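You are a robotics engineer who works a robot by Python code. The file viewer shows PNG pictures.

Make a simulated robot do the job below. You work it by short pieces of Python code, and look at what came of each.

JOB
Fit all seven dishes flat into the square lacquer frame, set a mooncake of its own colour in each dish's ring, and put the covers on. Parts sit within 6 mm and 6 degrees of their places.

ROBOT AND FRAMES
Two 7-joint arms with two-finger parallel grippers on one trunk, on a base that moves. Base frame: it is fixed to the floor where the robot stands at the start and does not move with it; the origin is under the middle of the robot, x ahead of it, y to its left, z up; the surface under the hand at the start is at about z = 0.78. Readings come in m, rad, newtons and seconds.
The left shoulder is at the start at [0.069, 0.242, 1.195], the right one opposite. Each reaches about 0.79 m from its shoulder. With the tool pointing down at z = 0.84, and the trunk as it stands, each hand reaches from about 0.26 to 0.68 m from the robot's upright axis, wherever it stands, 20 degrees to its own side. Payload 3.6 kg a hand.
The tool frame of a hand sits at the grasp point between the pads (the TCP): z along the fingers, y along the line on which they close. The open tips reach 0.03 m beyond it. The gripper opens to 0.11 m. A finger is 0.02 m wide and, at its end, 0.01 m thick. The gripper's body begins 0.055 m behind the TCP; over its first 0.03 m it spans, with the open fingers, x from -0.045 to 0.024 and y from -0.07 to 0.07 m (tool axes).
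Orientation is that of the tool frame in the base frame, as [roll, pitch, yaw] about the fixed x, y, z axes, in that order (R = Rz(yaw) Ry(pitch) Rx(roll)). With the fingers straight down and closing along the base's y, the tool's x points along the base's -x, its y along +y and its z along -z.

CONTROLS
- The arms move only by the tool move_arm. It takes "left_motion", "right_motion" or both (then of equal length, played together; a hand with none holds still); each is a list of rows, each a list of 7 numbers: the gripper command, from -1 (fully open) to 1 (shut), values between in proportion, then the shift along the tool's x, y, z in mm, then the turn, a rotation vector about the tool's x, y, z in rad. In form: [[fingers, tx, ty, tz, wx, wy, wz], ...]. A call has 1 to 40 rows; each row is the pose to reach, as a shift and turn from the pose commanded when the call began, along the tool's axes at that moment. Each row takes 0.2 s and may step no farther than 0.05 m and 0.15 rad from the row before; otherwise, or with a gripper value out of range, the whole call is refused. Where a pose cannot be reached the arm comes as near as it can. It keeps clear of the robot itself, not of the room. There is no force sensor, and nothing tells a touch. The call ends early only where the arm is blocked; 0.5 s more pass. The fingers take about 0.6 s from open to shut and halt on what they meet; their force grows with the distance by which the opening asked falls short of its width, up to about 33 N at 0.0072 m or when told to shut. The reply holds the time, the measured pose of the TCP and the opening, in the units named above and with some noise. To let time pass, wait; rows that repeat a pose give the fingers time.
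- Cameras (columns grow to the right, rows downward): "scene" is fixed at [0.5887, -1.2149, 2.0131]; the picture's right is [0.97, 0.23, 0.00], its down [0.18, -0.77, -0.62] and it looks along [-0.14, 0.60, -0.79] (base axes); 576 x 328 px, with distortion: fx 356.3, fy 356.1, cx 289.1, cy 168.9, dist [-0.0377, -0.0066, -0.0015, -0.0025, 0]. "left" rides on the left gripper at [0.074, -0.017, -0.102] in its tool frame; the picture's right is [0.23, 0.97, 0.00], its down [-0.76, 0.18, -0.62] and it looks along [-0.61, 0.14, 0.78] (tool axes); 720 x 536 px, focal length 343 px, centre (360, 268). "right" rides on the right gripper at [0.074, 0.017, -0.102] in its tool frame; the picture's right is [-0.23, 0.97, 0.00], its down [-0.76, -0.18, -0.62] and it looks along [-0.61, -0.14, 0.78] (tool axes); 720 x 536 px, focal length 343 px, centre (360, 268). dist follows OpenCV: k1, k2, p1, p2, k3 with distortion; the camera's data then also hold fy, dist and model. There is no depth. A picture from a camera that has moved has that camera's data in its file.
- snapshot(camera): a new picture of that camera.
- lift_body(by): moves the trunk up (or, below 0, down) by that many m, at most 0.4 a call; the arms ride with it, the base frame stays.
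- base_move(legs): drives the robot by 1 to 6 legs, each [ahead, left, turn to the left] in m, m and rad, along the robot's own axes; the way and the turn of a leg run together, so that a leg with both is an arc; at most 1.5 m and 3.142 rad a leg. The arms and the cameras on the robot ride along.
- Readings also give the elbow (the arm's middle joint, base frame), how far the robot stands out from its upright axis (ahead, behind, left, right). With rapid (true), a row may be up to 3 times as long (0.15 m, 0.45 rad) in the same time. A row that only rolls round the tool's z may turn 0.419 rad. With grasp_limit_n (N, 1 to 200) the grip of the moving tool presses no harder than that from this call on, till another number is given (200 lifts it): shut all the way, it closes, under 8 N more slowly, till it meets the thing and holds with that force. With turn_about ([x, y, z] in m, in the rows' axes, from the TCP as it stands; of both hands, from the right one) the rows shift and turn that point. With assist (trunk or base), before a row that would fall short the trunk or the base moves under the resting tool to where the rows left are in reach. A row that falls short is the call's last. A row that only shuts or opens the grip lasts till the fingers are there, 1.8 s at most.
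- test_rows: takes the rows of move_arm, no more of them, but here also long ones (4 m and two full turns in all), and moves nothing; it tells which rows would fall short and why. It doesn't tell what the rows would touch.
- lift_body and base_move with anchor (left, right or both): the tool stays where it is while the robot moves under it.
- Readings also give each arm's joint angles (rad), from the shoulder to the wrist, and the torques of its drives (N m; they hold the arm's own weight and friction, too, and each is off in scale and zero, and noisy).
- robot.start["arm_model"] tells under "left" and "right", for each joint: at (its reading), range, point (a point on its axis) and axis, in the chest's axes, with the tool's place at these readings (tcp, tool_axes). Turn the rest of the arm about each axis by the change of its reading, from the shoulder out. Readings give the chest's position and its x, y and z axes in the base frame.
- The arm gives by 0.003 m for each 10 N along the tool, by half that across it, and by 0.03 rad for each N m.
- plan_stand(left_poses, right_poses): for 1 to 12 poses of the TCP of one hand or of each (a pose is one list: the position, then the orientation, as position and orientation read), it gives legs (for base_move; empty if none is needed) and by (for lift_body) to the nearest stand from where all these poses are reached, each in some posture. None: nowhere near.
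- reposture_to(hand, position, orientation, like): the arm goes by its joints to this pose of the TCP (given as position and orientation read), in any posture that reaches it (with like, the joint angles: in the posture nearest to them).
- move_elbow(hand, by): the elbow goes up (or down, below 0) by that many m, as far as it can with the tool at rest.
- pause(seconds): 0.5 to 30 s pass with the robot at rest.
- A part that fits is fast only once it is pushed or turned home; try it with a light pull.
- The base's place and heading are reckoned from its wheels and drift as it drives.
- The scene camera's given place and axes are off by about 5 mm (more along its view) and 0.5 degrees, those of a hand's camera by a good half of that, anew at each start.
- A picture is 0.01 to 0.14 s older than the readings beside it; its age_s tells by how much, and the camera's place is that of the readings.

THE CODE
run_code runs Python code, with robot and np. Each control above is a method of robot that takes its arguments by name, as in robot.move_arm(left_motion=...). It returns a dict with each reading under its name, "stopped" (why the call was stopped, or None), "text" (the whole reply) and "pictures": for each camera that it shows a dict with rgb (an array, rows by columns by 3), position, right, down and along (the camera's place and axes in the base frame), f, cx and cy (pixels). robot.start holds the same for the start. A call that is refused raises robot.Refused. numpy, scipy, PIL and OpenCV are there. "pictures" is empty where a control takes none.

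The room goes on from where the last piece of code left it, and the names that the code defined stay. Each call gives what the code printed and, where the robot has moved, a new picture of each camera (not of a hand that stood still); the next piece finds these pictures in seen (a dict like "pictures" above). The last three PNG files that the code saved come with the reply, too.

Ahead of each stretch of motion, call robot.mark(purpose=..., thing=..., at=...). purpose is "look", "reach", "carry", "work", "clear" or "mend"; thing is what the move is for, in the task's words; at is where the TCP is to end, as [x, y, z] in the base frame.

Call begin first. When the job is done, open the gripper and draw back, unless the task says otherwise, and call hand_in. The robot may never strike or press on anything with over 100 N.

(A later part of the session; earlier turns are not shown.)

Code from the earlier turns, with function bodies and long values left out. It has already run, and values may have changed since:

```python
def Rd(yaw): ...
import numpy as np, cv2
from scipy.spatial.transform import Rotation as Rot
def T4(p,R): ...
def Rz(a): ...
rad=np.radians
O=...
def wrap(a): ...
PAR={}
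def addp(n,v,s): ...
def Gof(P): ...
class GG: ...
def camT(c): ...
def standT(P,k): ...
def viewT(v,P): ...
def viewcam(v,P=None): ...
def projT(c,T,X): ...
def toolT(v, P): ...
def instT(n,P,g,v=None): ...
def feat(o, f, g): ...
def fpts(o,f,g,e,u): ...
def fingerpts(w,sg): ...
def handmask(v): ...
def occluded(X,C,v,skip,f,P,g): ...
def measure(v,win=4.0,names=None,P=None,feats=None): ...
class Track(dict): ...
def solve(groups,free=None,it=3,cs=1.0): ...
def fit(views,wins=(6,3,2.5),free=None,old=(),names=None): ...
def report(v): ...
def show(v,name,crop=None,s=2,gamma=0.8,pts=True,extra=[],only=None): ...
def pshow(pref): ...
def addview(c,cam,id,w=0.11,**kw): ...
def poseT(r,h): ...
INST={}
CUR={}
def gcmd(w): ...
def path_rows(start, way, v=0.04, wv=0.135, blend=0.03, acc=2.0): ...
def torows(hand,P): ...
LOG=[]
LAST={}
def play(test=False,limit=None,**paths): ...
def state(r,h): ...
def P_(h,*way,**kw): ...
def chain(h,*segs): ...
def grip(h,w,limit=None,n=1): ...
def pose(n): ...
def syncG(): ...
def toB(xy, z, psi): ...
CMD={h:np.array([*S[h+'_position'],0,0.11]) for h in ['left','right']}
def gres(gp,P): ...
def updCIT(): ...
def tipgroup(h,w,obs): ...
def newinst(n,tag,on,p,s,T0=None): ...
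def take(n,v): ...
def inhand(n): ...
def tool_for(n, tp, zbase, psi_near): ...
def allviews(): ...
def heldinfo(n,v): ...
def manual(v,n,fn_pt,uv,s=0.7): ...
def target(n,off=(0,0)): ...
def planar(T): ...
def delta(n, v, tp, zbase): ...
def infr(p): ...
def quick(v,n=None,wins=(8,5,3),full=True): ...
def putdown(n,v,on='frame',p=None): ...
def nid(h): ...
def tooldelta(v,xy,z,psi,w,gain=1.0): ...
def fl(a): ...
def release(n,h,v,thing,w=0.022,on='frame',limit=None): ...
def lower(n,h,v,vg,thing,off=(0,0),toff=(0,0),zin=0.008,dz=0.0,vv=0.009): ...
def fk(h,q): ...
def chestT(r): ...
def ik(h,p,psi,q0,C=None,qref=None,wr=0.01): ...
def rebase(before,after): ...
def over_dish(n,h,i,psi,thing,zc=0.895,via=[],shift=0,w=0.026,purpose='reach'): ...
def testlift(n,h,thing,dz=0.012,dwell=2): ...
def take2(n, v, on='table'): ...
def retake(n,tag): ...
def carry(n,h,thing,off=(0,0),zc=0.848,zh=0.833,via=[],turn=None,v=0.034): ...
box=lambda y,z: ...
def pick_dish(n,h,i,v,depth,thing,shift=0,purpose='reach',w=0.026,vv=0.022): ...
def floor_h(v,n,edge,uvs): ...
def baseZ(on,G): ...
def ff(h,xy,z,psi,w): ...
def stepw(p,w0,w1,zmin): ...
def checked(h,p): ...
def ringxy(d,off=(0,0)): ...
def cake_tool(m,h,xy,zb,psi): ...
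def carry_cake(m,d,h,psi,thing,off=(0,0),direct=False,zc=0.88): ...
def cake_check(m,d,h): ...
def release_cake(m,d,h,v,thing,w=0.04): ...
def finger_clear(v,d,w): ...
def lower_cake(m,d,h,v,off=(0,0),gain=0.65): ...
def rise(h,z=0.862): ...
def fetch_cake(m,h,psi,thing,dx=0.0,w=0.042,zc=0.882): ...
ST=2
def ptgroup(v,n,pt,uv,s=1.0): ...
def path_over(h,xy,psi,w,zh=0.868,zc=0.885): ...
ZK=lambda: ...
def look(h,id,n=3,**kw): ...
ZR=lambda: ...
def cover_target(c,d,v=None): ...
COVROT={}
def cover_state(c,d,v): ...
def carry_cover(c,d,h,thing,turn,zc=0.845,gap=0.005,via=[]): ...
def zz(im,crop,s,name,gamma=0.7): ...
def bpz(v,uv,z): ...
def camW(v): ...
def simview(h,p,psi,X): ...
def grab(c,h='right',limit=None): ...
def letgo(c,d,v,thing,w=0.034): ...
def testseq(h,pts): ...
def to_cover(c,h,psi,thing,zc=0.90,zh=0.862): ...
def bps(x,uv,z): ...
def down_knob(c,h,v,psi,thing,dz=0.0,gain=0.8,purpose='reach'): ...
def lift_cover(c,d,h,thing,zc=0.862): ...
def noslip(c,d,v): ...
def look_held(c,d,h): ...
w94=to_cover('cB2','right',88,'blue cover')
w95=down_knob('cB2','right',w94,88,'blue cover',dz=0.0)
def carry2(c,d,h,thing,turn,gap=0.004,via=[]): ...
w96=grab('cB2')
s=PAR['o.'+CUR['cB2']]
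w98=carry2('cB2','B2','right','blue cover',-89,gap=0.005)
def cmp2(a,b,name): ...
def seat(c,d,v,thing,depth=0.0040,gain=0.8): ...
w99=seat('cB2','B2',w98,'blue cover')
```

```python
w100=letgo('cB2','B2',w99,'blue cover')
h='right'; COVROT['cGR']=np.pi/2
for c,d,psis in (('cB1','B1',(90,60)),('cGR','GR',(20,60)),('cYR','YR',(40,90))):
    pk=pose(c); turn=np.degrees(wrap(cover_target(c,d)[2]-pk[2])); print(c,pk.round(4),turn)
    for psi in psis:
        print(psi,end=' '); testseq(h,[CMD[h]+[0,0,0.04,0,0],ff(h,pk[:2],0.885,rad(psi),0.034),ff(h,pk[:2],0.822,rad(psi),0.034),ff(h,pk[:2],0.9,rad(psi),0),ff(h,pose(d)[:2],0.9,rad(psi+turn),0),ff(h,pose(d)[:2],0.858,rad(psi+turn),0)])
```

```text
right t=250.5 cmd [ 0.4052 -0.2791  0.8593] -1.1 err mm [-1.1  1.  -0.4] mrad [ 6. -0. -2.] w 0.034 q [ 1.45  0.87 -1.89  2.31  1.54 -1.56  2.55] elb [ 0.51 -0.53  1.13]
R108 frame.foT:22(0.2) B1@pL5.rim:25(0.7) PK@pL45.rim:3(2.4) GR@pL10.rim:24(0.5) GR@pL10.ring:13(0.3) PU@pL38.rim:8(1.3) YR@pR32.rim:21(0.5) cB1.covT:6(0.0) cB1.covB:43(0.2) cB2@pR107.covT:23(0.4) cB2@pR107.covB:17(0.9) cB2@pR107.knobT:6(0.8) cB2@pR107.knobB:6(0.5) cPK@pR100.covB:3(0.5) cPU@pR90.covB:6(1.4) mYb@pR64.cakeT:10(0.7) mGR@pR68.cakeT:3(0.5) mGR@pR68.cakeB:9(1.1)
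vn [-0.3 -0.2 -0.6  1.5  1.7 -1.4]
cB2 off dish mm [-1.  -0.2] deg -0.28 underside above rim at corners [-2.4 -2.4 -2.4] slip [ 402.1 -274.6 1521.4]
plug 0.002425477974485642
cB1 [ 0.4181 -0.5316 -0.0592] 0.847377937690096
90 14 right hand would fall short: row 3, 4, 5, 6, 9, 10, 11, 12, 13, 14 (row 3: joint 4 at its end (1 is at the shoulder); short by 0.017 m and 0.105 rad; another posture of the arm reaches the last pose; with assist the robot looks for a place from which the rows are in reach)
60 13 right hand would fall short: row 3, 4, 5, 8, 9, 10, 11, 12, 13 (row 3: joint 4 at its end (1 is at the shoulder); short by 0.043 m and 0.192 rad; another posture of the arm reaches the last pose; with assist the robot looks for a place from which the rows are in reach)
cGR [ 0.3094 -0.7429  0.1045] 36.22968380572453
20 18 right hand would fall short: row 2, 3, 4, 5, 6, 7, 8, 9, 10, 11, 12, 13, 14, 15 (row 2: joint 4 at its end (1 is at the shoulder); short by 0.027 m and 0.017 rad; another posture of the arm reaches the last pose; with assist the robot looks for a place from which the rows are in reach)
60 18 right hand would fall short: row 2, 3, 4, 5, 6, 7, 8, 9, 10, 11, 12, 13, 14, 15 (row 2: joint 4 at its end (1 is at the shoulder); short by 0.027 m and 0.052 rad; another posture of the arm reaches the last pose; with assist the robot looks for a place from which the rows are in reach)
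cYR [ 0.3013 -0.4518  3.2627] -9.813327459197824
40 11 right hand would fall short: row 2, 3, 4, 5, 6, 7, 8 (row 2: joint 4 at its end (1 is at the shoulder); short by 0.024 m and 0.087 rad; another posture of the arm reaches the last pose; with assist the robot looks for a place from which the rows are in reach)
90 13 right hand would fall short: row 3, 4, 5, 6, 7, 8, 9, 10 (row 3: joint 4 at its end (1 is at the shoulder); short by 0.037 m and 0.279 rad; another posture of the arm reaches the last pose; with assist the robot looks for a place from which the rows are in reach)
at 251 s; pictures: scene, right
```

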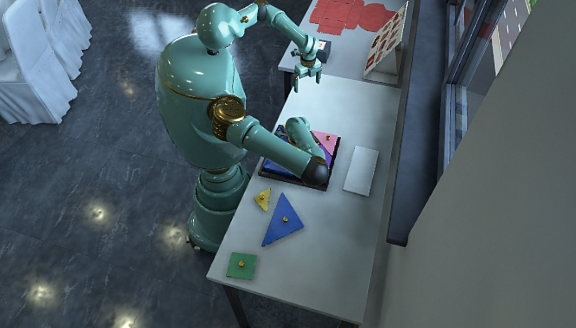

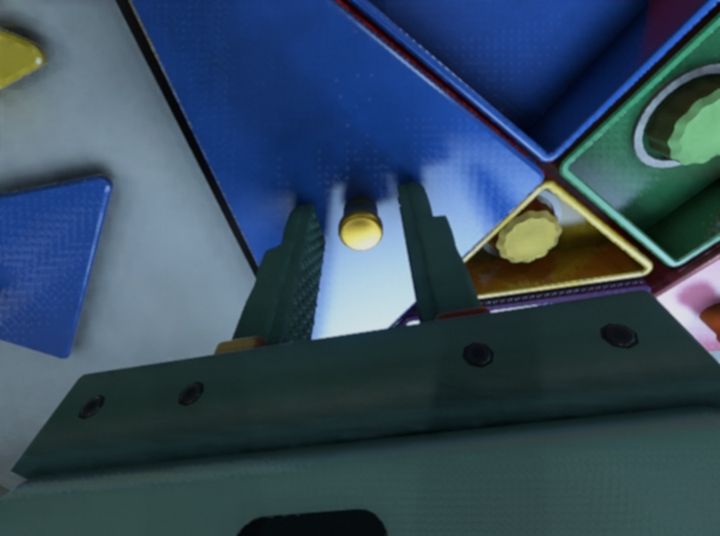

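```python
am=robot.start['arm_model']['right']; print(am if not isinstance(am,dict) else {k:am[k] for k in am})
r=LAST['r']; C=chestT(r); print(C)
def ori(psi):
    from scipy.spatial.transform import Rotation as R_
    return list(Rd(psi).as_euler('xyz'))
poses=[]
for c,d,psi in (('cB1','B1',75),('cGR','GR',20),('cYR','YR',40)):
    pk=pose(c); turn=wrap(cover_target(c,d)[2]-pk[2])
    for xy,z,a in ((pk[:2],0.822,rad(psi)),(pk[:2],0.90,rad(psi)),(pose(d)[:2],0.9,rad(psi)+turn),(pose(d)[:2],0.858,rad(psi)+turn)):
        e=ff('right',xy,z,a,0); poses.append([*map(float,e[:3]),*map(float,ori(e[3]))])
print(robot.plan_stand(right_poses=poses)['text'])
print(robot.start['chest position'],robot.start['chest axes'],robot.start['trunk travel left (down, up)'])
```

```text
{'at': [1.60291, 0.28239, 1.10881, 1.99194, 0.16354, 2.8599, -0.43127], 'range': [[-1.15192, 2.96706], [-0.40143, 2.56563], [-2.56563, 2.56563], [0.03491, 2.51327], [-2.86234, 2.86234], [-2.86234, 2.86234], [-3.00197, 3.00197]], 'point': [[0.0194, -0.1735, 0.0002], [0.0194, -0.2415, 0.0002], [0.1092, -0.2676, 0.0032], [0.3112, -0.3535, 0.0228], [0.2752, -0.4329, 0.0644], [0.1512, -0.5643, 0.1401], [0.1588, -0.5643, 0.0857]], 'axis': [[0.0, -1.0, 0.0002], [0.0326, -0.0002, -0.9995], [0.9599, -0.2786, 0.0313], [-0.095, -0.4283, -0.8987], [-0.6331, -0.6707, 0.3865], [-0.2895, -0.7867, -0.5452], [0.1381, -0.0002, -0.9904]], 'slides': [False, False, False, False, False, False, False], 'tcp': [0.1775, -0.5643, -0.048], 'tool_axes': [[-0.9904, 0.0001, -0.1381], [0.0002, 1.0, -0.0002], [0.1381, -0.0002, -0.9904]]}
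[[ 0.8567 -0.5025  0.1164  0.078 ]
 [ 0.4979  0.8646  0.0676 -0.2527]
 [-0.1346  0.      0.9909  1.2024]
 [ 0.      0.      0.      1.    ]]
legs: [[0.0, 0.075, 0.0]]
by: 0.1
[0.0494, -0.0003, 1.1979] [[0.9904, 0.0, -0.1381], [0.0, 1.0, 0.0002], [0.1381, -0.0002, 0.9904]] [-0.311, 0.452]
at 251 s; pictures: scene
```

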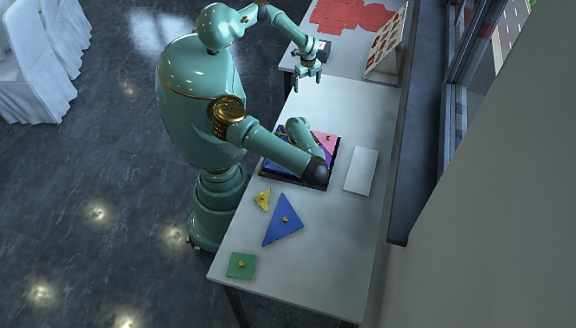

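```python
q0=np.array(r['right_joint angles']); print(ik('right',CMD['right'][:3],CMD['right'][3],q0,C))
rng=np.array(am['range'])
def chest_for(dz,pitch):
    hd=0.53; R=Rz(hd)@Rot.from_euler('y',pitch).as_matrix() if 'Rot' in globals() else None
    from scipy.spatial.transform import Rotation as R_
    R=Rz(hd)@R_.from_euler('y',pitch).as_matrix(); p=np.array([0.0353,-0.2834,0])+Rz(hd)@np.array([0.0494*pitch/0.1385,0,1.2024+dz]); return T4(p,R)
def simseq(C,seq,q):
    out=[]; s=CMD['right'].copy(); s[2]=0.93; worst=0; mm=np.full(7,9.); ez=9
    for e in seq:
        n=max(1,int(np.ceil(max(np.linalg.norm(e[:3]-s[:3])/0.04,abs(e[3]-s[3])/0.2))))
        for i in range(n):
            x=s+(e-s)*(i+1)/n; res=ik('right',x[:3],x[3],q,C); q=res[0]; worst=max(worst,res[1] if np.isscalar(res[1]) else np.max(np.abs(res[1])))
            mm=np.minimum(mm,np.minimum(q-rng[:,0],rng[:,1]-q))
        out.append(q.round(2)); s=e
    return worst,mm.round(2),out
def seq_for(items):
    S=[]
    for c,d,psi in items:
        pk=pose(c); turn=wrap(cover_target(c,d)[2]-pk[2])
        for xy,z,a in ((pk[:2],0.89,rad(psi)),(pk[:2],0.822,rad(psi)),(pk[:2],0.90,rad(psi)),(pose(d)[:2],0.9,rad(psi)+turn),(pose(d)[:2],0.858,rad(psi)+turn),(pose(d)[:2],0.9,rad(psi)+turn)):
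            S.append(ff('right',xy,z,a,0))
    return S
S=seq_for((('cB1','B1',85),('cGR','GR',20),('cYR','YR',60)))
for dz in (0.12,0.16,0.2):
    for pitch in (0.135,0.06):
        w_,mm,out=simseq(chest_for(dz,pitch),S,q0.copy()); print(dz,pitch,round(w_,4),mm,[o[6] for o in out[1::3]])
```

```text
(array([ 1.45134541,  0.8657737 , -1.89335851,  2.30671042,  1.55119547, -1.56739833,  2.53993398]), np.float64(6.838182383256659e-07), array([ 0.51122089, -0.53440497,  1.13504174]))
0.12 0.135 0.0007 [1.22 0.64 0.   0.02 1.41 0.87 0.32] [np.float64(0.4), np.float64(1.18), np.float64(2.68), np.float64(1.26), np.float64(1.22), np.float64(1.27)]
0.12 0.06 0.0008 [1.24 0.67 0.   0.06 1.4  0.94 0.73] [np.float64(0.33), np.float64(1.1), np.float64(2.28), np.float64(1.18), np.float64(1.17), np.float64(1.2)]
0.16 0.135 0.0005 [1.47 0.7  0.   0.16 1.49 1.17 0.  ] [np.float64(0.51), np.float64(1.12), np.float64(3.0), np.float64(1.2), np.float64(1.3), np.float64(1.22)]
0.16 0.06 0.0007 [1.39 0.66 0.03 0.19 1.46 1.18 0.16] [np.float64(0.42), np.float64(1.04), np.float64(2.84), np.float64(1.11), np.float64(1.21), np.float64(1.13)]
0.2 0.135 0.0004 [1.38 0.64 0.12 0.3  1.53 1.37 0.  ] [np.float64(0.66), np.float64(1.08), np.float64(3.0), np.float64(1.12), np.float64(1.34), np.float64(1.16)]
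0.2 0.06 0.0004 [1.51 0.59 0.15 0.34 1.44 1.51 0.05] [np.float64(0.53), np.float64(0.99), np.float64(2.95), np.float64(1.05), np.float64(1.36), np.float64(1.09)]
at 251 s; pictures: none, as the robot has not moved
```

```python
h='right'
robot.mark(purpose='clear',thing='blue cover',at=fl(CMD[h]+[0,0,0.2,0,0]))
r0=play(right=rise(h,0.884))
r1=robot.lift_body(by=0.17); LOG.append(r1); LAST['r']=r1
print(r1['stopped']); print(r1['text'])
for k in ('left','right'): print(k,CMD[k].round(4),(np.array(r1[k+'_position'])-r0[k+'_position']).round(4),r0[k+'_orientation'],r1[k+'_orientation'])
print(r0['chest position'],r1['chest position'])
```

```text
right t=251.5 cmd [ 0.4052 -0.2791  0.884 ] -1.1 err mm [-0.3  0.5 -0.5] mrad [ 6. -2. -2.] w 0.034 q [ 1.52  0.88 -1.88  2.36  1.63 -1.6   2.57] elb [ 0.52 -0.54  1.15]
None
time: 254.2
left_position: [0.3686, 0.099, 1.1309]
left_orientation: [3.133, -0.001, 2.358]
left_width: 0.1097
left_joint angles: [1.581, 0.593, -1.696, 1.641, 2.059, -1.721, 0.269]
left_joint torques: [14.31, -0.04, 7.05, -0.59, 0.2, -0.05, 0.0]
left_elbow: [0.1038, 0.2126, 1.3593]
right_position: [0.4054, -0.2778, 1.0544]
right_orientation: [3.138, 0.0, 3.12]
right_width: 0.034
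right_joint angles: [1.45, 0.845, -1.871, 2.232, 1.684, -1.56, 2.457]
right_joint torques: [12.48, 1.98, 5.5, 3.17, -0.07, -0.04, 0.0]
right_elbow: [0.4869, -0.5403, 1.3271]
trunk travel left (down, up): [-0.486, 0.277]
robot x, y, heading: [0.0354, -0.2834, 0.53]
stands out: [0.547, 0.321, 0.46, 0.526]
chest position: [0.048, -0.2726, 1.3695]
chest axes: [[0.8641, 0.5022, -0.0341], [-0.5025, 0.8646, 0.0001], [0.0295, 0.017, 0.9994]]
left [ 0.37    0.1     0.96   -0.7854  0.11  ] [ 0.0009 -0.0004  0.17  ] [3.137, -0.002, 2.358] [3.133, -0.001, 2.358]
right [ 0.4052 -0.2791  0.884  -0.0197  0.034 ] [0.0005 0.0008 0.1709] [3.136, 0.002, 3.12] [3.138, 0.0, 3.12]
[0.078, -0.2527, 1.2024] [0.048, -0.2726, 1.3695]
at 254 s; pictures: scene, right, left
```

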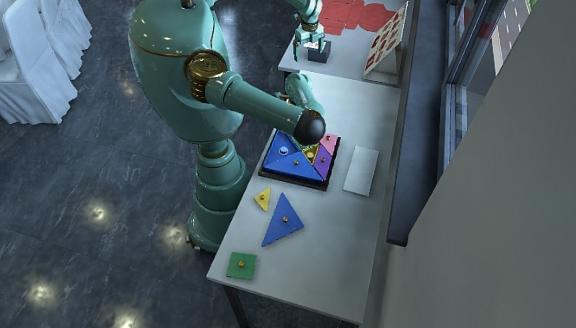

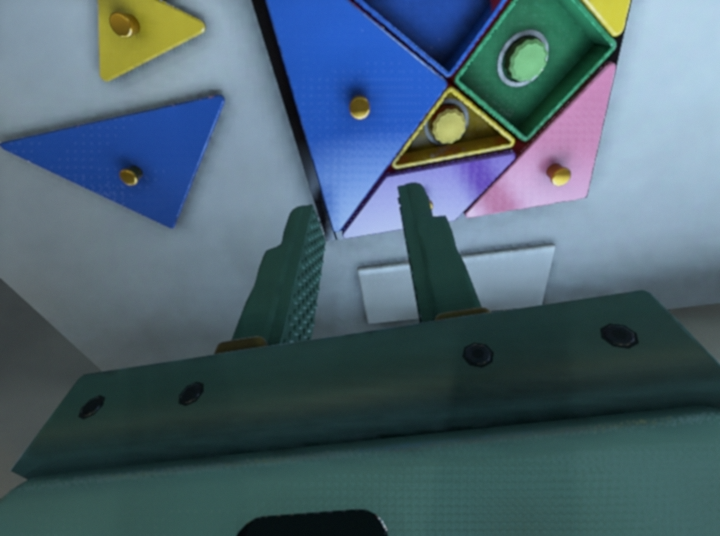

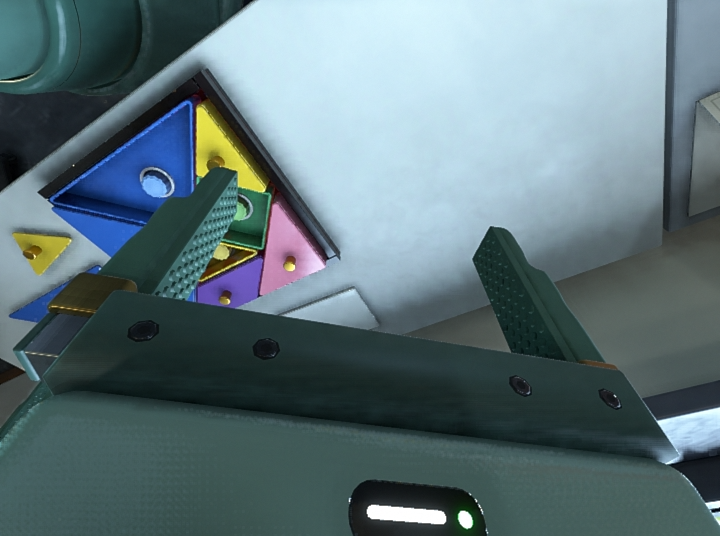

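```python
for k in CMD: CMD[k][2]+=0.17
w101=look('right',nid('right')); quick(w101,'cYR',full=False); print(pose('cYR'))
h='right'; psi=50; c='cYR'
pk=pose(c); turn=np.degrees(wrap(cover_target(c,'YR')[2]-pk[2]))
e=ff(h,pk[:2],0.862,rad(psi),0.034); ov=e.copy(); ov[2]=0.89
testseq(h,[ov,e,ff(h,pk[:2],0.822,rad(psi),0.034),ff(h,pk[:2],0.902,rad(psi),0),ff(h,pose('YR')[:2],0.902,rad(psi+turn),0),ff(h,pose('YR')[:2],0.858,rad(psi+turn),0)])
p=checked(h,path_rows(CMD[h],[ov,e],blend=0.025,acc=1.6))
robot.mark(purpose='reach',thing='yellow cover',at=fl(e-[0,0,0.04,0,0])); play(right=p)
w102=look(h,nid(h)); quick(w102,c,wins=(10,6,3)); print(pose(c))
show(w102,'b.png',None,2,0.5)
```

```text
R109 frame.foT:39(0.2) B1@pL5.rim:25(0.5) PK@pL45.rim:23(2.7) GR@pL10.rim:43(0.2) GR@pL10.ring:18(0.3) YR@pR32.rim:43(0.1) YR@pR32.ring:12(0.4) cYL@pL83.covT:3(0.6) cYL@pL83.covB:7(1.1) cYR.covT:11(0.2) cYR.covB:26(0.1) cYR.knobT:6(0.4) cYR.knobB:6(0.1) cB1.covT:32(0.6) cB1.covB:80(0.4) cB1.knobT:6(0.4) cB1.knobB:6(0.8) cB2@pR107.covT:72(0.6) cB2@pR107.covB:17(0.4) cB2@pR107.knobT:6(0.6) cB2@pR107.knobB:6(0.7) cPK@pR100.covT:41(1.2) cPK@pR100.covB:31(0.4) cPK@pR100.knobT:6(1.3) cPK@pR100.knobB:5(0.8) cPU@pR90.covT:22(0.6) cPU@pR90.covB:34(2.3) mYb@pR64.cakeT:13(0.5) mYb@pR64.cakeB:8(2.0) mGR@pR68.cakeT:12(1.2) mGR@pR68.cakeB:10(1.5)
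vn [ 0.5 -1.  -0.7  1.7 -1.1  1.4]
[ 0.30190192 -0.45173444  3.2604914 ]
12 every row is in reach
right t=256.3 cmd [ 0.3043 -0.4544  0.862 ] 49.9 err mm [-1.3  1.5 -0.4] mrad [-1.  3.  2.] w 0.034 q [ 0.84  1.07 -2.14  2.13  0.65 -1.1   1.58] elb [ 0.41 -0.64  1.24]
R110 frame.fiT:6(0.5) frame.foB:21(0.3) cYR.covT:21(0.6) cYR.covB:13(0.4) cYR.knobT:7(0.3) cYR.knobB:5(0.6) cB1.covT:30(0.1) cB1.covB:28(0.5) cB1.knobT:6(0.7) cB1.knobB:6(0.2)
vn [ 0.1  0.7 -0.1 -1.3 -0.8  0.6]
[ 0.30159867 -0.45184313  3.26250016]
at 256 s; pictures: scene, right, b.png
```

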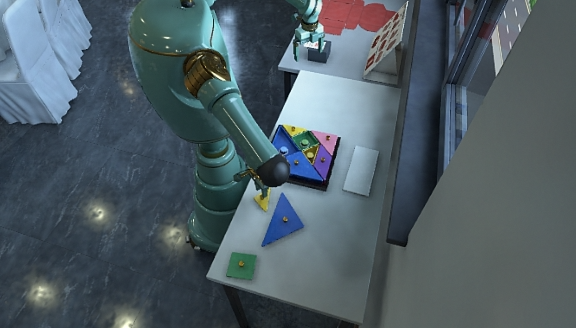

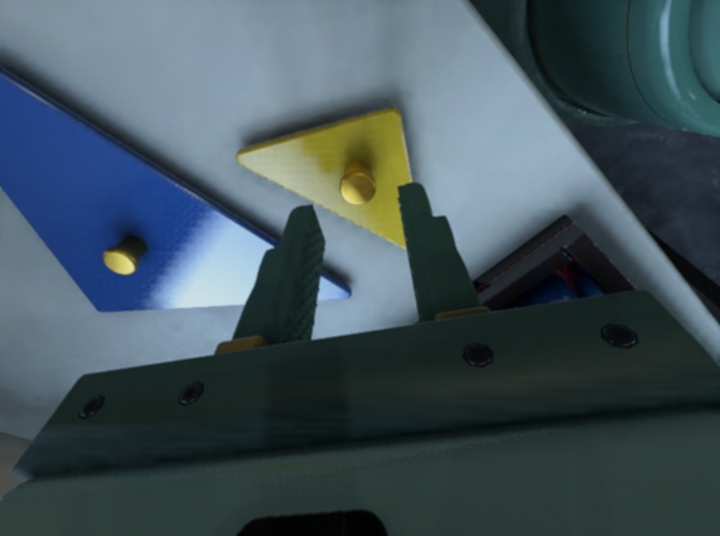

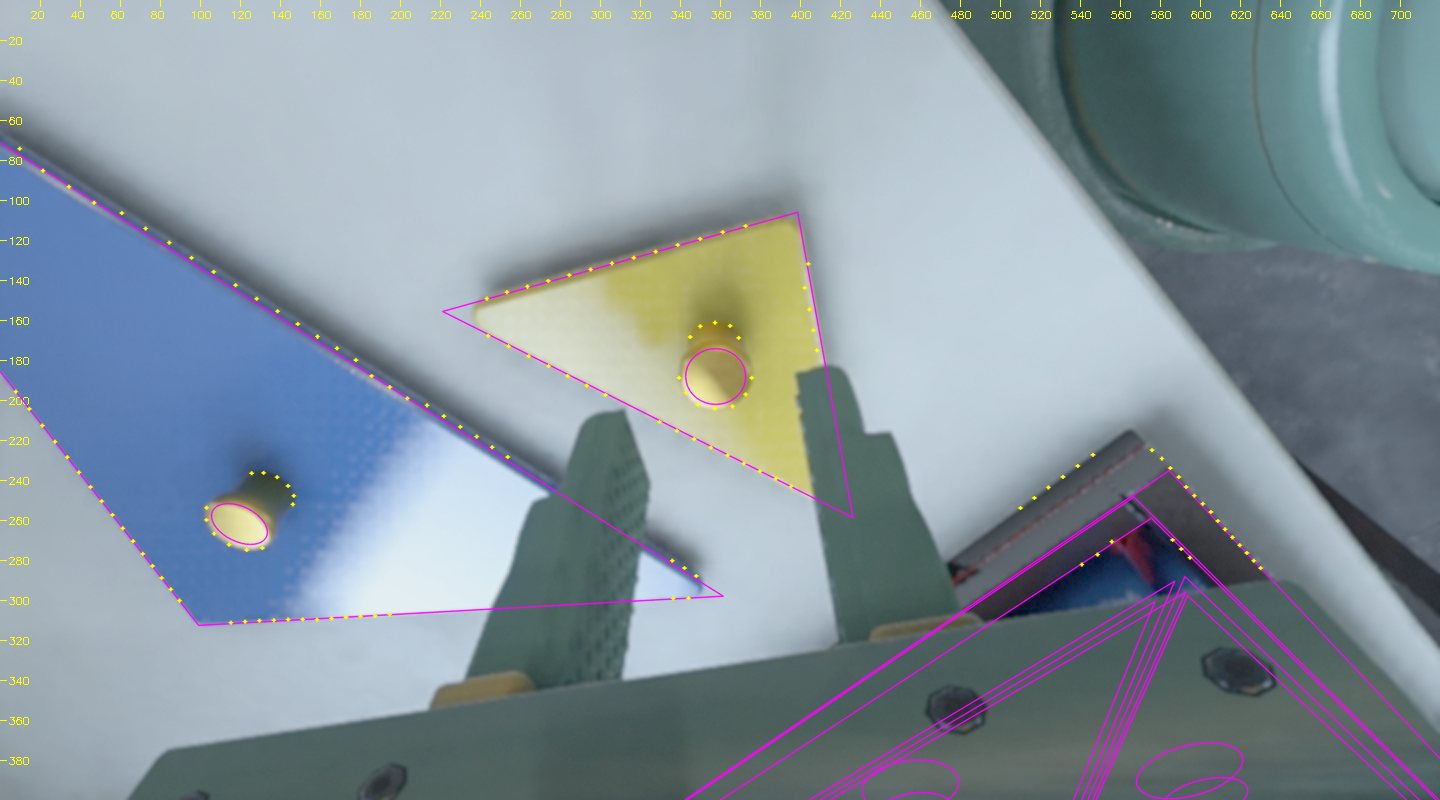

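```python
COVERED={'YL','PU','PK','B2'}
print([ (k,CUR[k]) for k in CUR])
def hidden():
    hs=set(CUR[d] for d in COVERED)
    for m in CUR:
        if m in O and O[m]['k']=='C' and INST[CUR[m]]['on']!='hand':
            for d in COVERED:
                if np.linalg.norm(pose(m)[:2]-pose(d)[:2])<0.01: hs.add(CUR[m])
    return hs
print(hidden())
_look2=look
def look(h,id,n=3,**kw):
    v=_look2(h,id,n,**kw); hs=hidden(); v['inst']=[k for k in v['inst'] if k not in hs]; return v
for v in (w98,w99,w100,w101):
    v['gr']=[g for g in v['gr'] if g['n'] not in (CUR['PK'],CUR['PU'])]
w103=down_knob('cYR','right',w102,50,'yellow cover',dz=0.0004)
w104=grab('cYR')
w105=lift_cover('cYR','YR','right','yellow cover')
s=PAR['o.'+CUR['cYR']]; assert np.abs(s[:3]).max()<0.0015 and np.abs(s[3:]).max()<0.012
w106=carry2('cYR','YR','right','yellow cover',-10,gap=0.006)
show(w106,'b.png',(160,0,620,340),3,0.5); cmp2(w104,w106,'a.png')
```

```text
[('frame', 'frame'), ('B1', 'B1@pL5'), ('B2', 'B2@pL25'), ('PK', 'PK@pL45'), ('GR', 'GR@pL10'), ('PU', 'PU@pL38'), ('YL', 'YL@b'), ('YR', 'YR@pR32'), ('cYL', 'cYL@pL83'), ('cYR', 'cYR'), ('cB1', 'cB1'), ('cB2', 'cB2@pR107'), ('cGR', 'cGR'), ('cPK', 'cPK@pR100'), ('cPU', 'cPU@pR90'), ('mPU', 'mPU@pL49'), ('mYa', 'mYa@pL53'), ('mBa', 'mBa@pL57'), ('mPK', 'mPK@pR76'), ('mBb', 'mBb@pR72'), ('mYb', 'mYb@pR64'), ('mGR', 'mGR@pR68')]
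{'PK@pL45', 'mBb@pR72', 'mYa@pL53', 'YL@b', 'mPK@pR76', 'mPU@pL49', 'PU@pL38', 'B2@pL25'}
tool shift [ -0.8  -1.1 -39.4] -0.15 servo part [ 0.6 -1.9 -0.  -3.4]
right t=257.6 cmd [ 0.3036 -0.4556  0.8226] 49.9 err mm [-2.   0.3 -1.7] mrad [0. 2. 0.] w 0.034 q [ 0.76  0.99 -2.12  1.98  0.6  -1.01  1.58] elb [ 0.41 -0.63  1.22]
R111 frame.foB:5(0.1) cYR.covT:13(0.5) cYR.covB:13(0.3) cYR.knobT:7(0.2) cYR.knobB:5(0.7) cB1.covT:19(0.1) cB1.covB:20(0.6) cB1.knobT:6(1.1) cB1.knobB:6(0.2)
vn [-0.2 -0.4  0.2  1.4  1.4 -0.4]
knob in tool mm [ 0.7  0.1 21.7] tip z over table 11.7
right t=258.2 cmd [ 0.3036 -0.4556  0.8226] 49.9 err mm [-1.9  0.3 -1.7] mrad [0. 2. 0.] w 0.0162 q [ 0.76  0.99 -2.12  1.98  0.6  -1.01  1.58] elb [ 0.41 -0.63  1.22]
R112 frame.foB:6(0.0) cYR@gR112.covT:10(1.0) cYR@gR112.covB:13(0.3) cYR@gR112.knobB:3(0.5) cB1.covT:20(0.2) cB1.covB:21(0.6) cB1.knobT:6(1.3) cB1.knobB:6(0.4)
vn [-0.2 -0.3  0.4  1.3  1.2  0. ]
in hand [ 0.0006 -0.0004  0.0417]
width 0.0162
right t=260.4 cmd [ 0.3036 -0.4556  0.9028] 49.9 err mm [-0.1 -0.5 -0.3] mrad [0. 2. 0.] w 0.0162 q [ 0.9   1.17 -2.13  2.28  0.72 -1.19  1.56] elb [ 0.41 -0.66  1.27]
R113 frame.fiT:25(1.2) frame.foT:20(0.3) frame.foB:11(0.3) B1@pL5.rim:8(0.8) cYR@hR113.covT:10(0.4) cYR@hR113.covB:13(0.2) cYR@hR113.knobB:3(0.6) cB1.covT:43(0.2) cB1.covB:26(0.2) cB1.knobT:6(0.9) cB1.knobB:6(0.5) cB2@pR107.covT:6(0.6) cB2@pR107.covB:8(0.1)
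vn [ 0.3  0.3 -0.8 -1.  -0.6 -0.2]
slip [-0.6  0.  -1.  -0.4 -1.2 -0.4]
12 rows
right t=263.0 cmd [ 0.4493 -0.2004  0.8716] 40.1 err mm [-0.7  0.5 -0.7] mrad [5. 0. 0.] w 0.0162 q [ 1.09  0.46 -1.87  1.45  1.44 -1.2   1.36] elb [ 0.46 -0.44  1.22]
R114 B1@pL5.rim:23(0.3) GR@pL10.rim:43(0.8) GR@pL10.ring:16(0.2) cYL@pL83.covT:7(1.6) cYL@pL83.covB:12(1.6) cYR@hR114.covT:7(0.4) cYR@hR114.covB:13(0.5) cYR@hR114.knobB:3(0.8) cB2@pR107.covT:54(0.4) cB2@pR107.knobT:3(0.7) cPK@pR100.covB:13(0.1) cPU@pR90.covT:19(0.3) cPU@pR90.covB:12(1.7) cPU@pR90.knobT:4(0.9) cPU@pR90.knobB:4(0.5) mYb@pR64.cakeB:3(0.5) mGR@pR68.cakeT:12(0.5) mGR@pR68.cakeB:6(1.4)
vn [-0.2 -0.3 -1.1  2.1 -0.2  2.8]
cYR off dish mm [0.5 1.3] deg 0.04 underside above rim at corners [7.2 7.  7.6] slip [0. 0. 0. 0. 0. 0.]
at 263 s; pictures: scene, right, b.png, a.png
```

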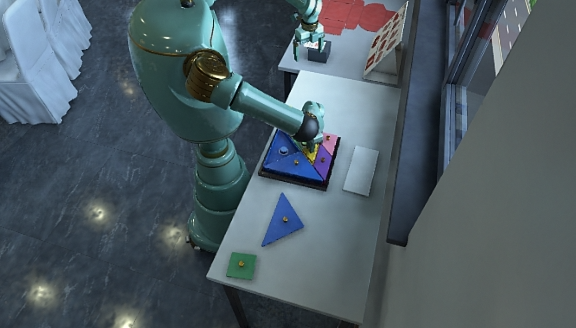

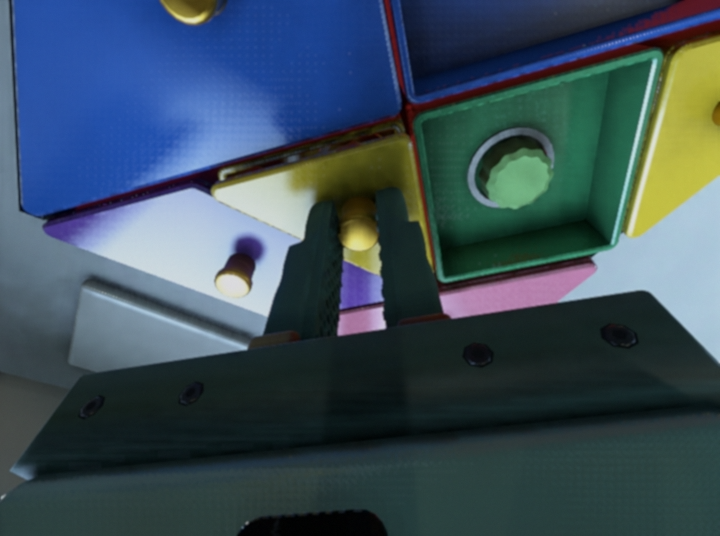

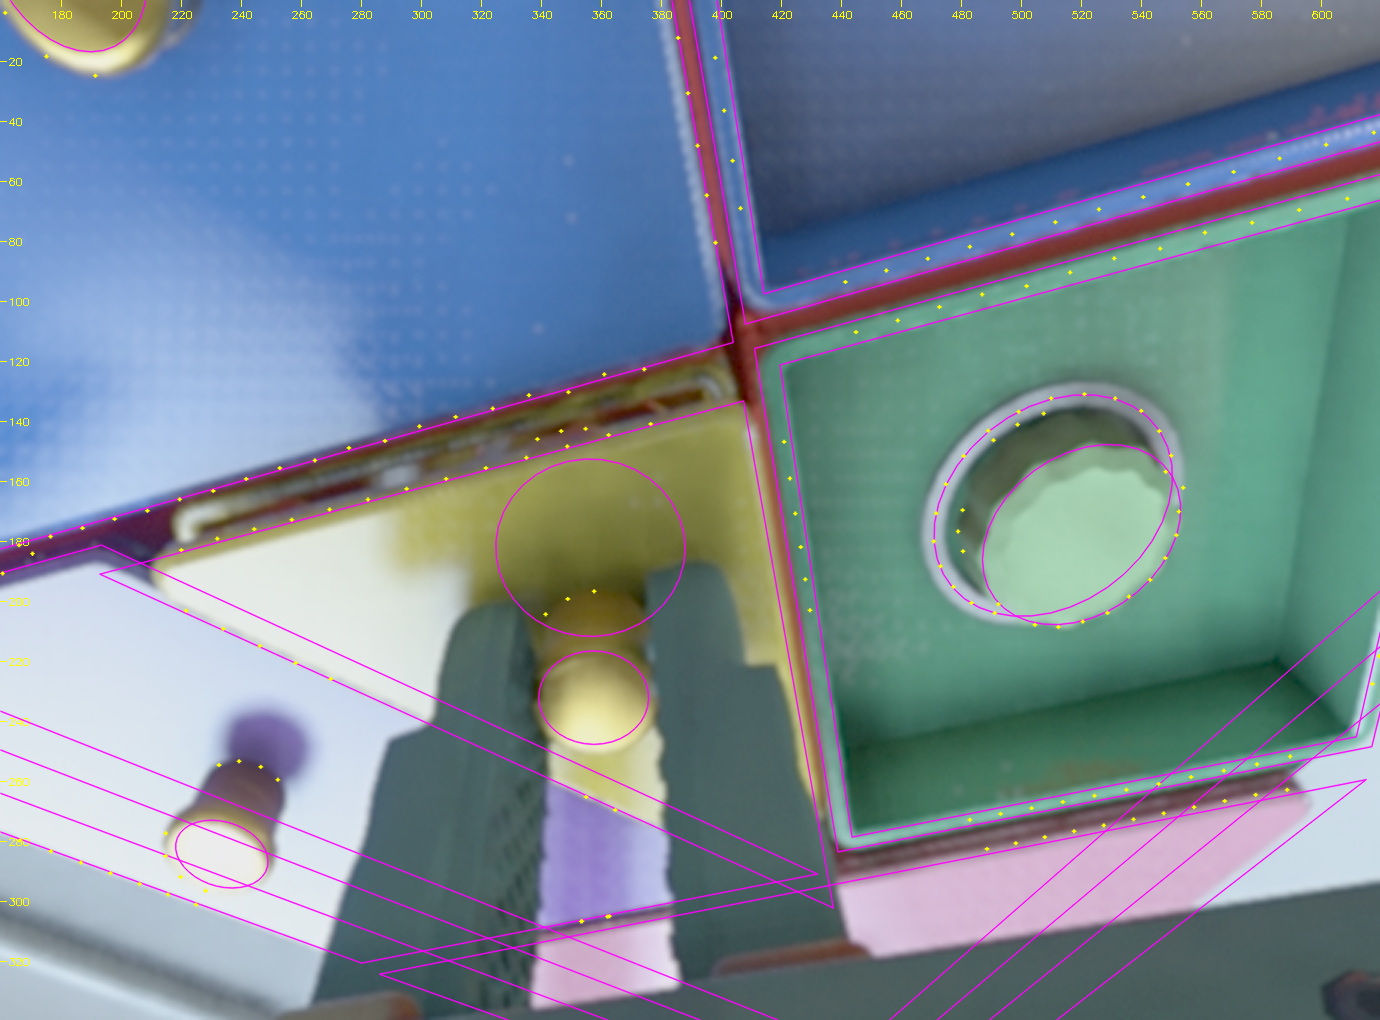

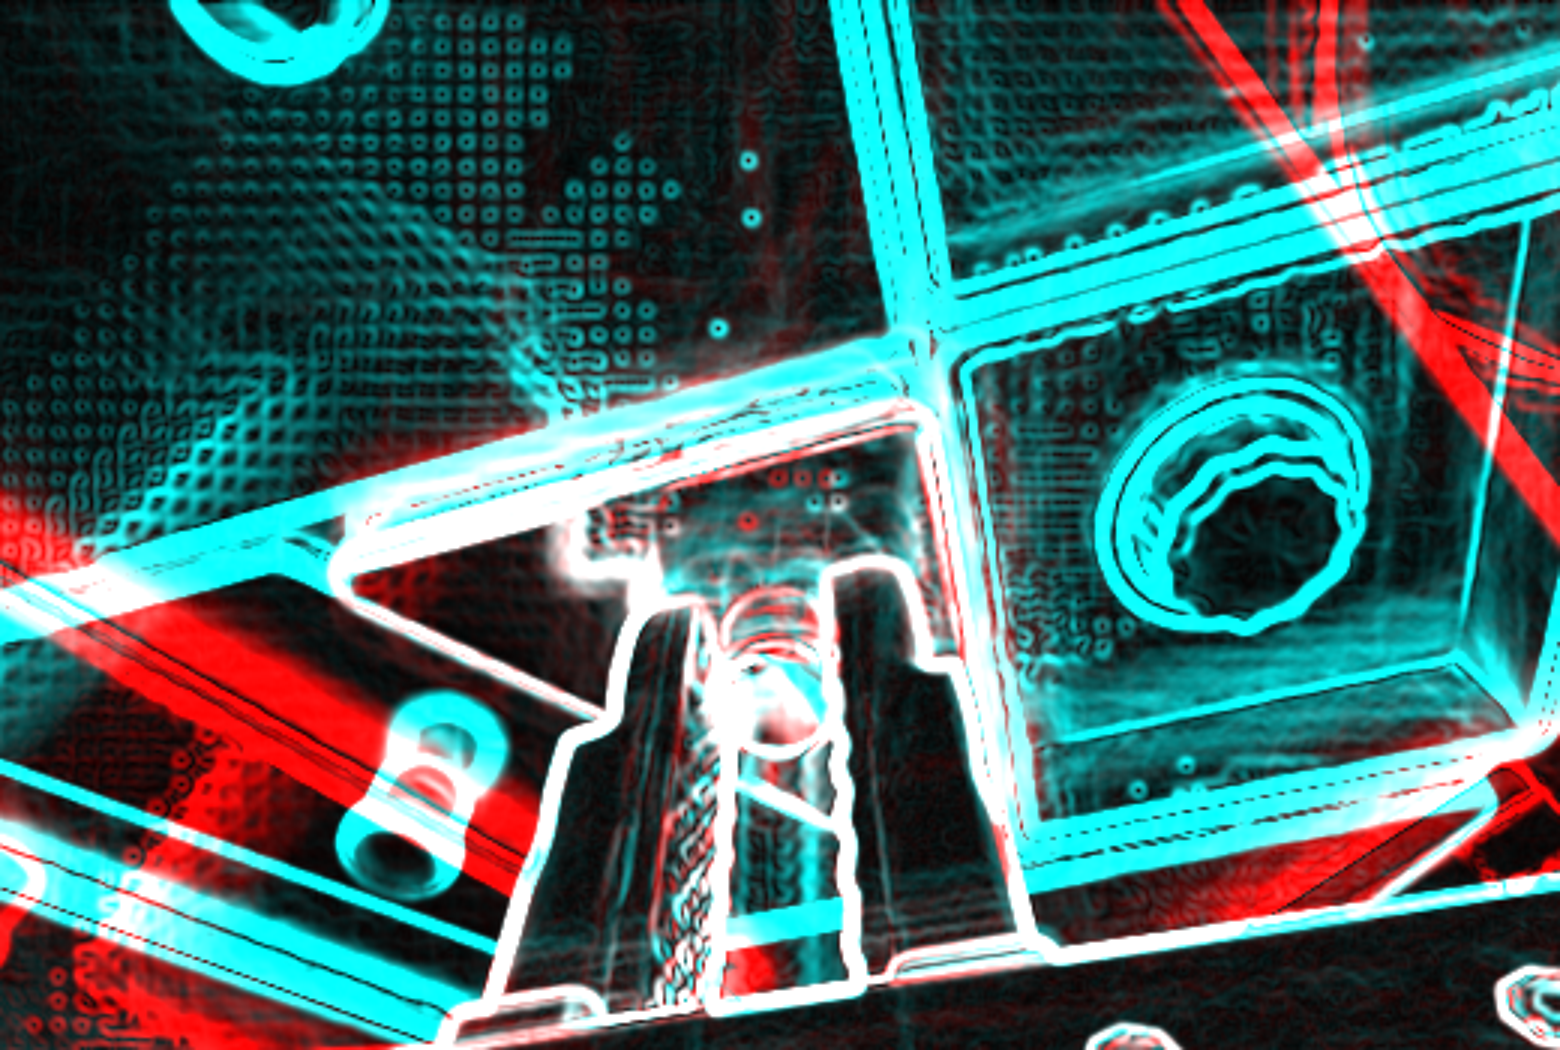

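```python
w107=seat('cYR','YR',w106,'yellow cover',depth=0.0038,gain=0.8)
show(w107,'b.png',(160,0,620,340),3,0.5); cmp2(w104,w107,'a.png')
```

```text
shift mm [ -0.6  -1.3 -11.1] turn deg -0.04
right t=264.5 cmd [ 0.4489 -0.2014  0.8605] 40.1 err mm [-0.7  0.1 -0.5] mrad [ 6. -3. -1.] w 0.0162 q [ 1.07  0.44 -1.87  1.42  1.42 -1.18  1.34] elb [ 0.45 -0.44  1.22]
sank mm 10.9 torque change [-0.4 -1.3 -0.4 -0.5  0.2  0.  -0.1]
R115 frame.foT:2(0.9) B1@pL5.rim:22(0.5) GR@pL10.rim:41(0.4) GR@pL10.ring:16(0.2) cYL@pL83.covT:5(1.8) cYL@pL83.covB:13(1.4) cYR@hR115.covT:6(0.4) cYR@hR115.covB:10(0.9) cYR@hR115.knobB:3(0.7) cB2@pR107.covT:37(0.3) cB2@pR107.knobT:3(1.5) cPK@pR100.covB:12(0.1) cPU@pR90.covT:18(0.2) cPU@pR90.covB:14(0.8) cPU@pR90.knobT:3(1.0) cPU@pR90.knobB:3(0.4) mGR@pR68.cakeT:13(0.5) mGR@pR68.cakeB:8(1.6)
vn [-0.6  0.3 -1.2 -0.   0.   1.8]
cYR off dish mm [-0.1  0. ] deg -0.01 underside above rim at corners [-4.1 -4.2 -3.5] slip [0. 0. 0. 0. 0. 0.]
at 264 s; pictures: scene, right, b.png, a.png
```

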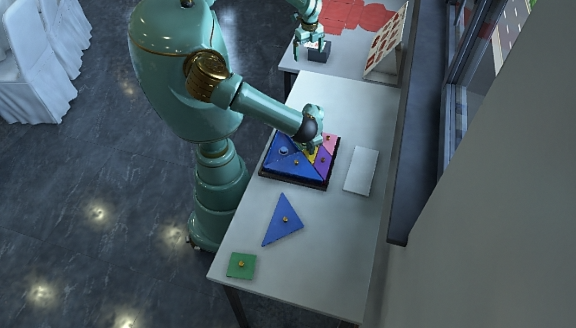

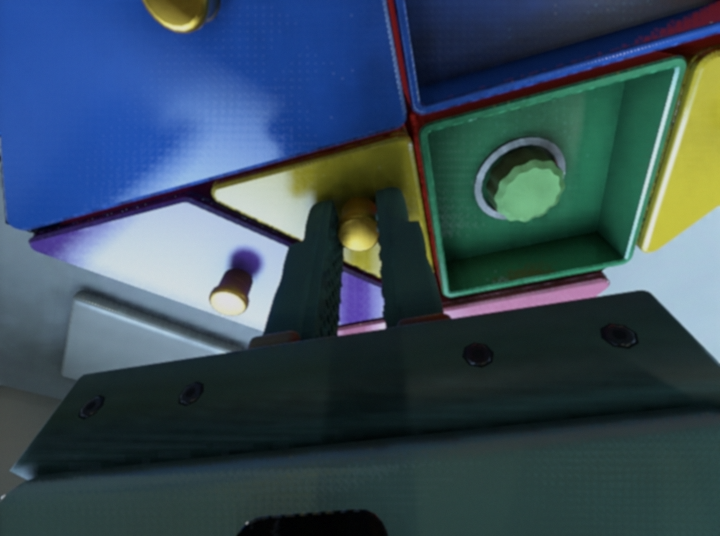

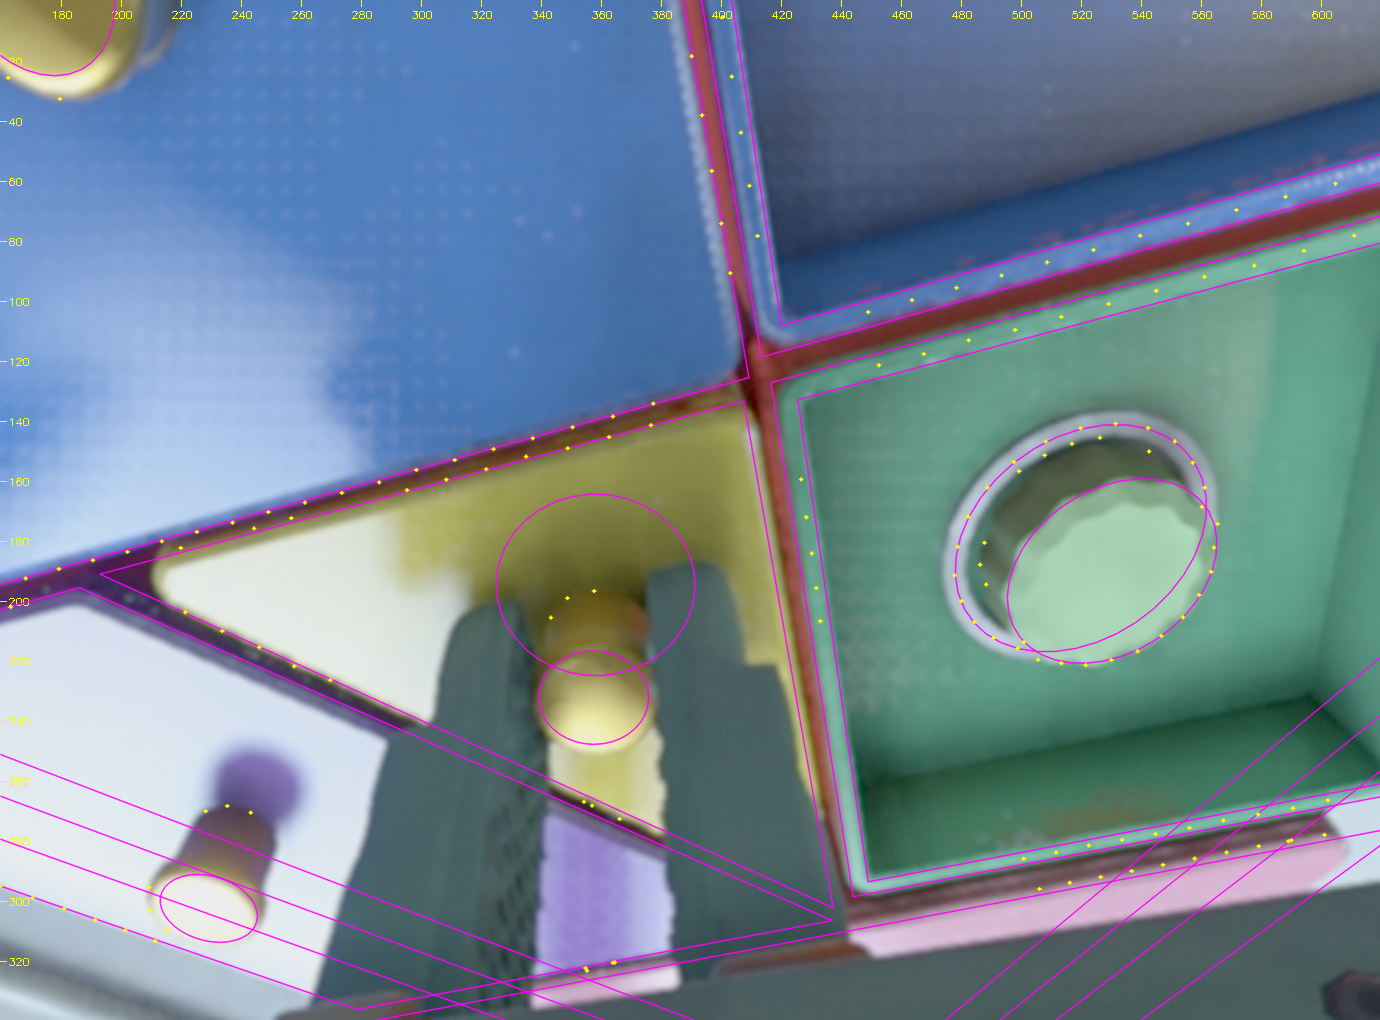

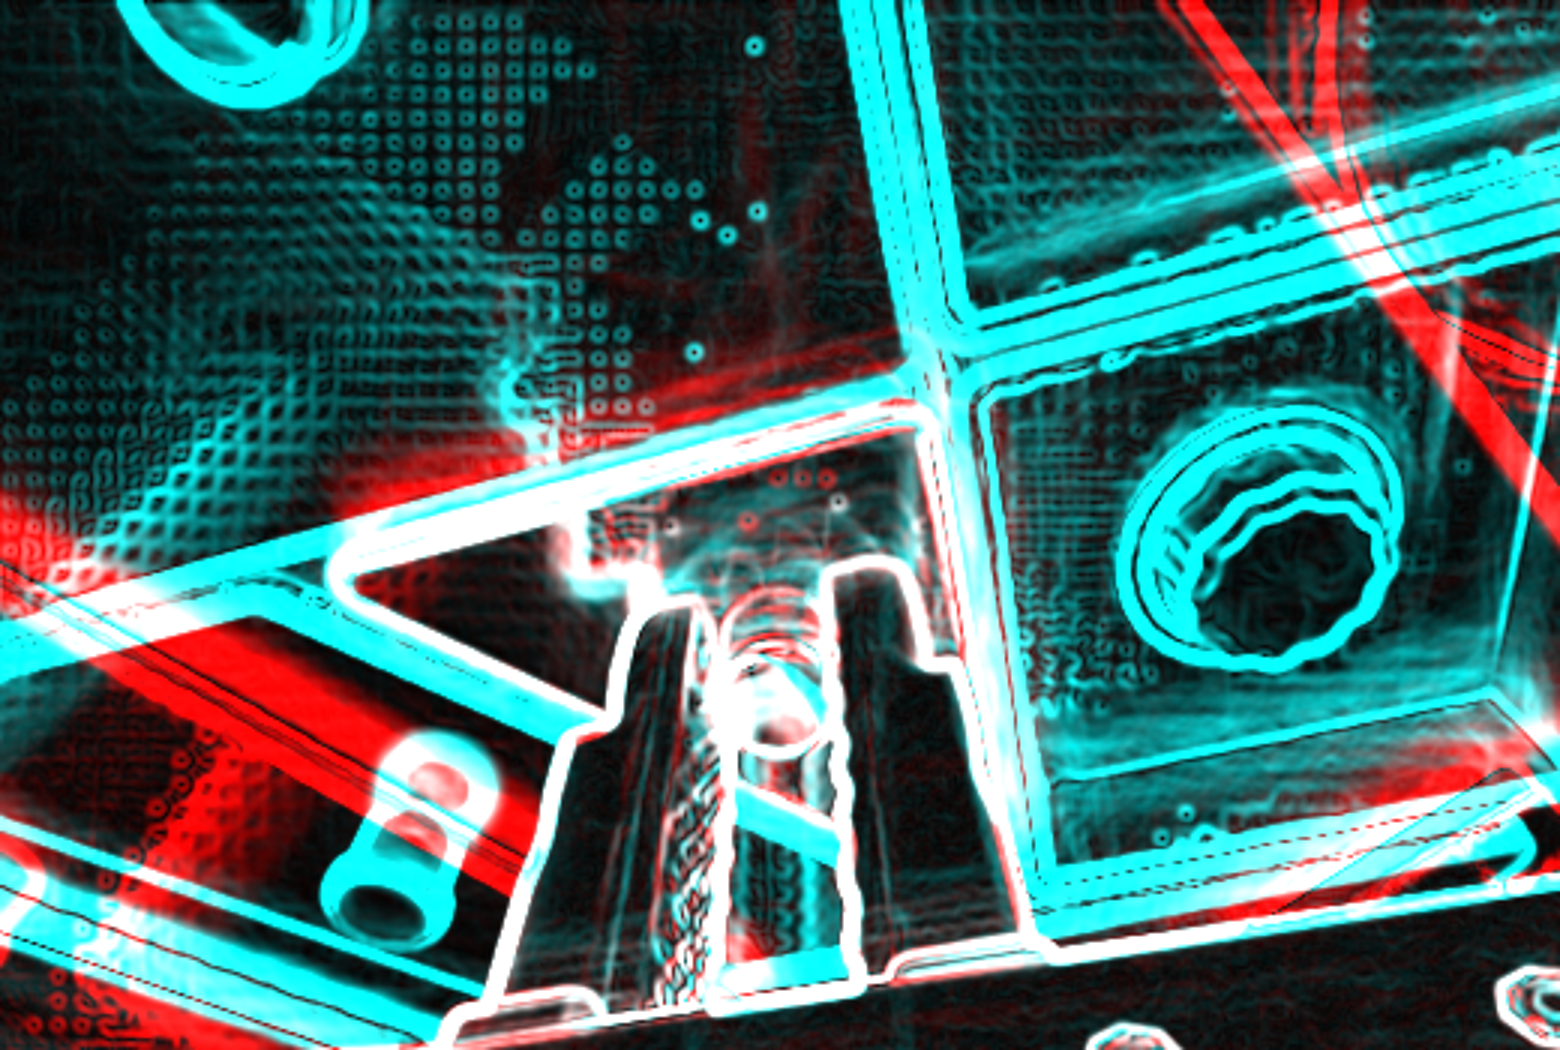

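```python
COVERED.add('YR')
w108=letgo('cYR','YR',w107,'yellow cover')
zz(w108['c']['rgb'].astype(float),(160,60,620,340),3,'a.png',0.6)
h='right'; c,d='cGR','GR'; psi=55; pk=pose(c); turn=np.degrees(wrap(cover_target(c,d)[2]-pk[2])); print(turn)
testseq(h,[CMD[h]+[0,0,0.04,0,0],ff(h,pk[:2],0.89,rad(psi),0.034),ff(h,pk[:2],0.822,rad(psi),0.034),ff(h,pk[:2],0.902,rad(psi),0),ff(h,pose(d)[:2],0.902,rad(psi+turn),0),ff(h,pose(d)[:2],0.858,rad(psi+turn),0)])
```

```text
right t=265.0 cmd [ 0.4489 -0.2014  0.8605] 40.1 err mm [-0.5  0.6 -0. ] mrad [ 4. -1.  1.] w 0.0342 q [ 1.07  0.44 -1.87  1.42  1.42 -1.18  1.34] elb [ 0.45 -0.44  1.21]
R116 frame.foT:2(0.7) B1@pL5.rim:21(0.2) GR@pL10.rim:35(1.0) GR@pL10.ring:16(0.1) cYL@pL83.covT:5(1.4) cYL@pL83.covB:13(0.8) cYR@pR115.covT:15(0.7) cYR@pR115.covB:11(1.3) cYR@pR115.knobT:7(0.9) cYR@pR115.knobB:5(0.9) cB2@pR107.covT:35(0.6) cB2@pR107.knobT:3(1.2) cPK@pR100.covB:15(1.4) cPU@pR90.covT:22(0.4) cPU@pR90.covB:10(2.5) mGR@pR68.cakeT:13(0.4) mGR@pR68.cakeB:8(1.9)
vn [-0.7 -1.  -0.8  1.5  0.5  0.4]
cYR off dish mm [-1.3 -0.8] deg -0.50 underside above rim at corners [-2.5 -2.5 -2.5] slip [ 445.4 -198.9 3082.5]
plug 0.0024949518101739913
36.2140024587035
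20 every row is in reach
at 265 s; pictures: scene, right, a.png
```

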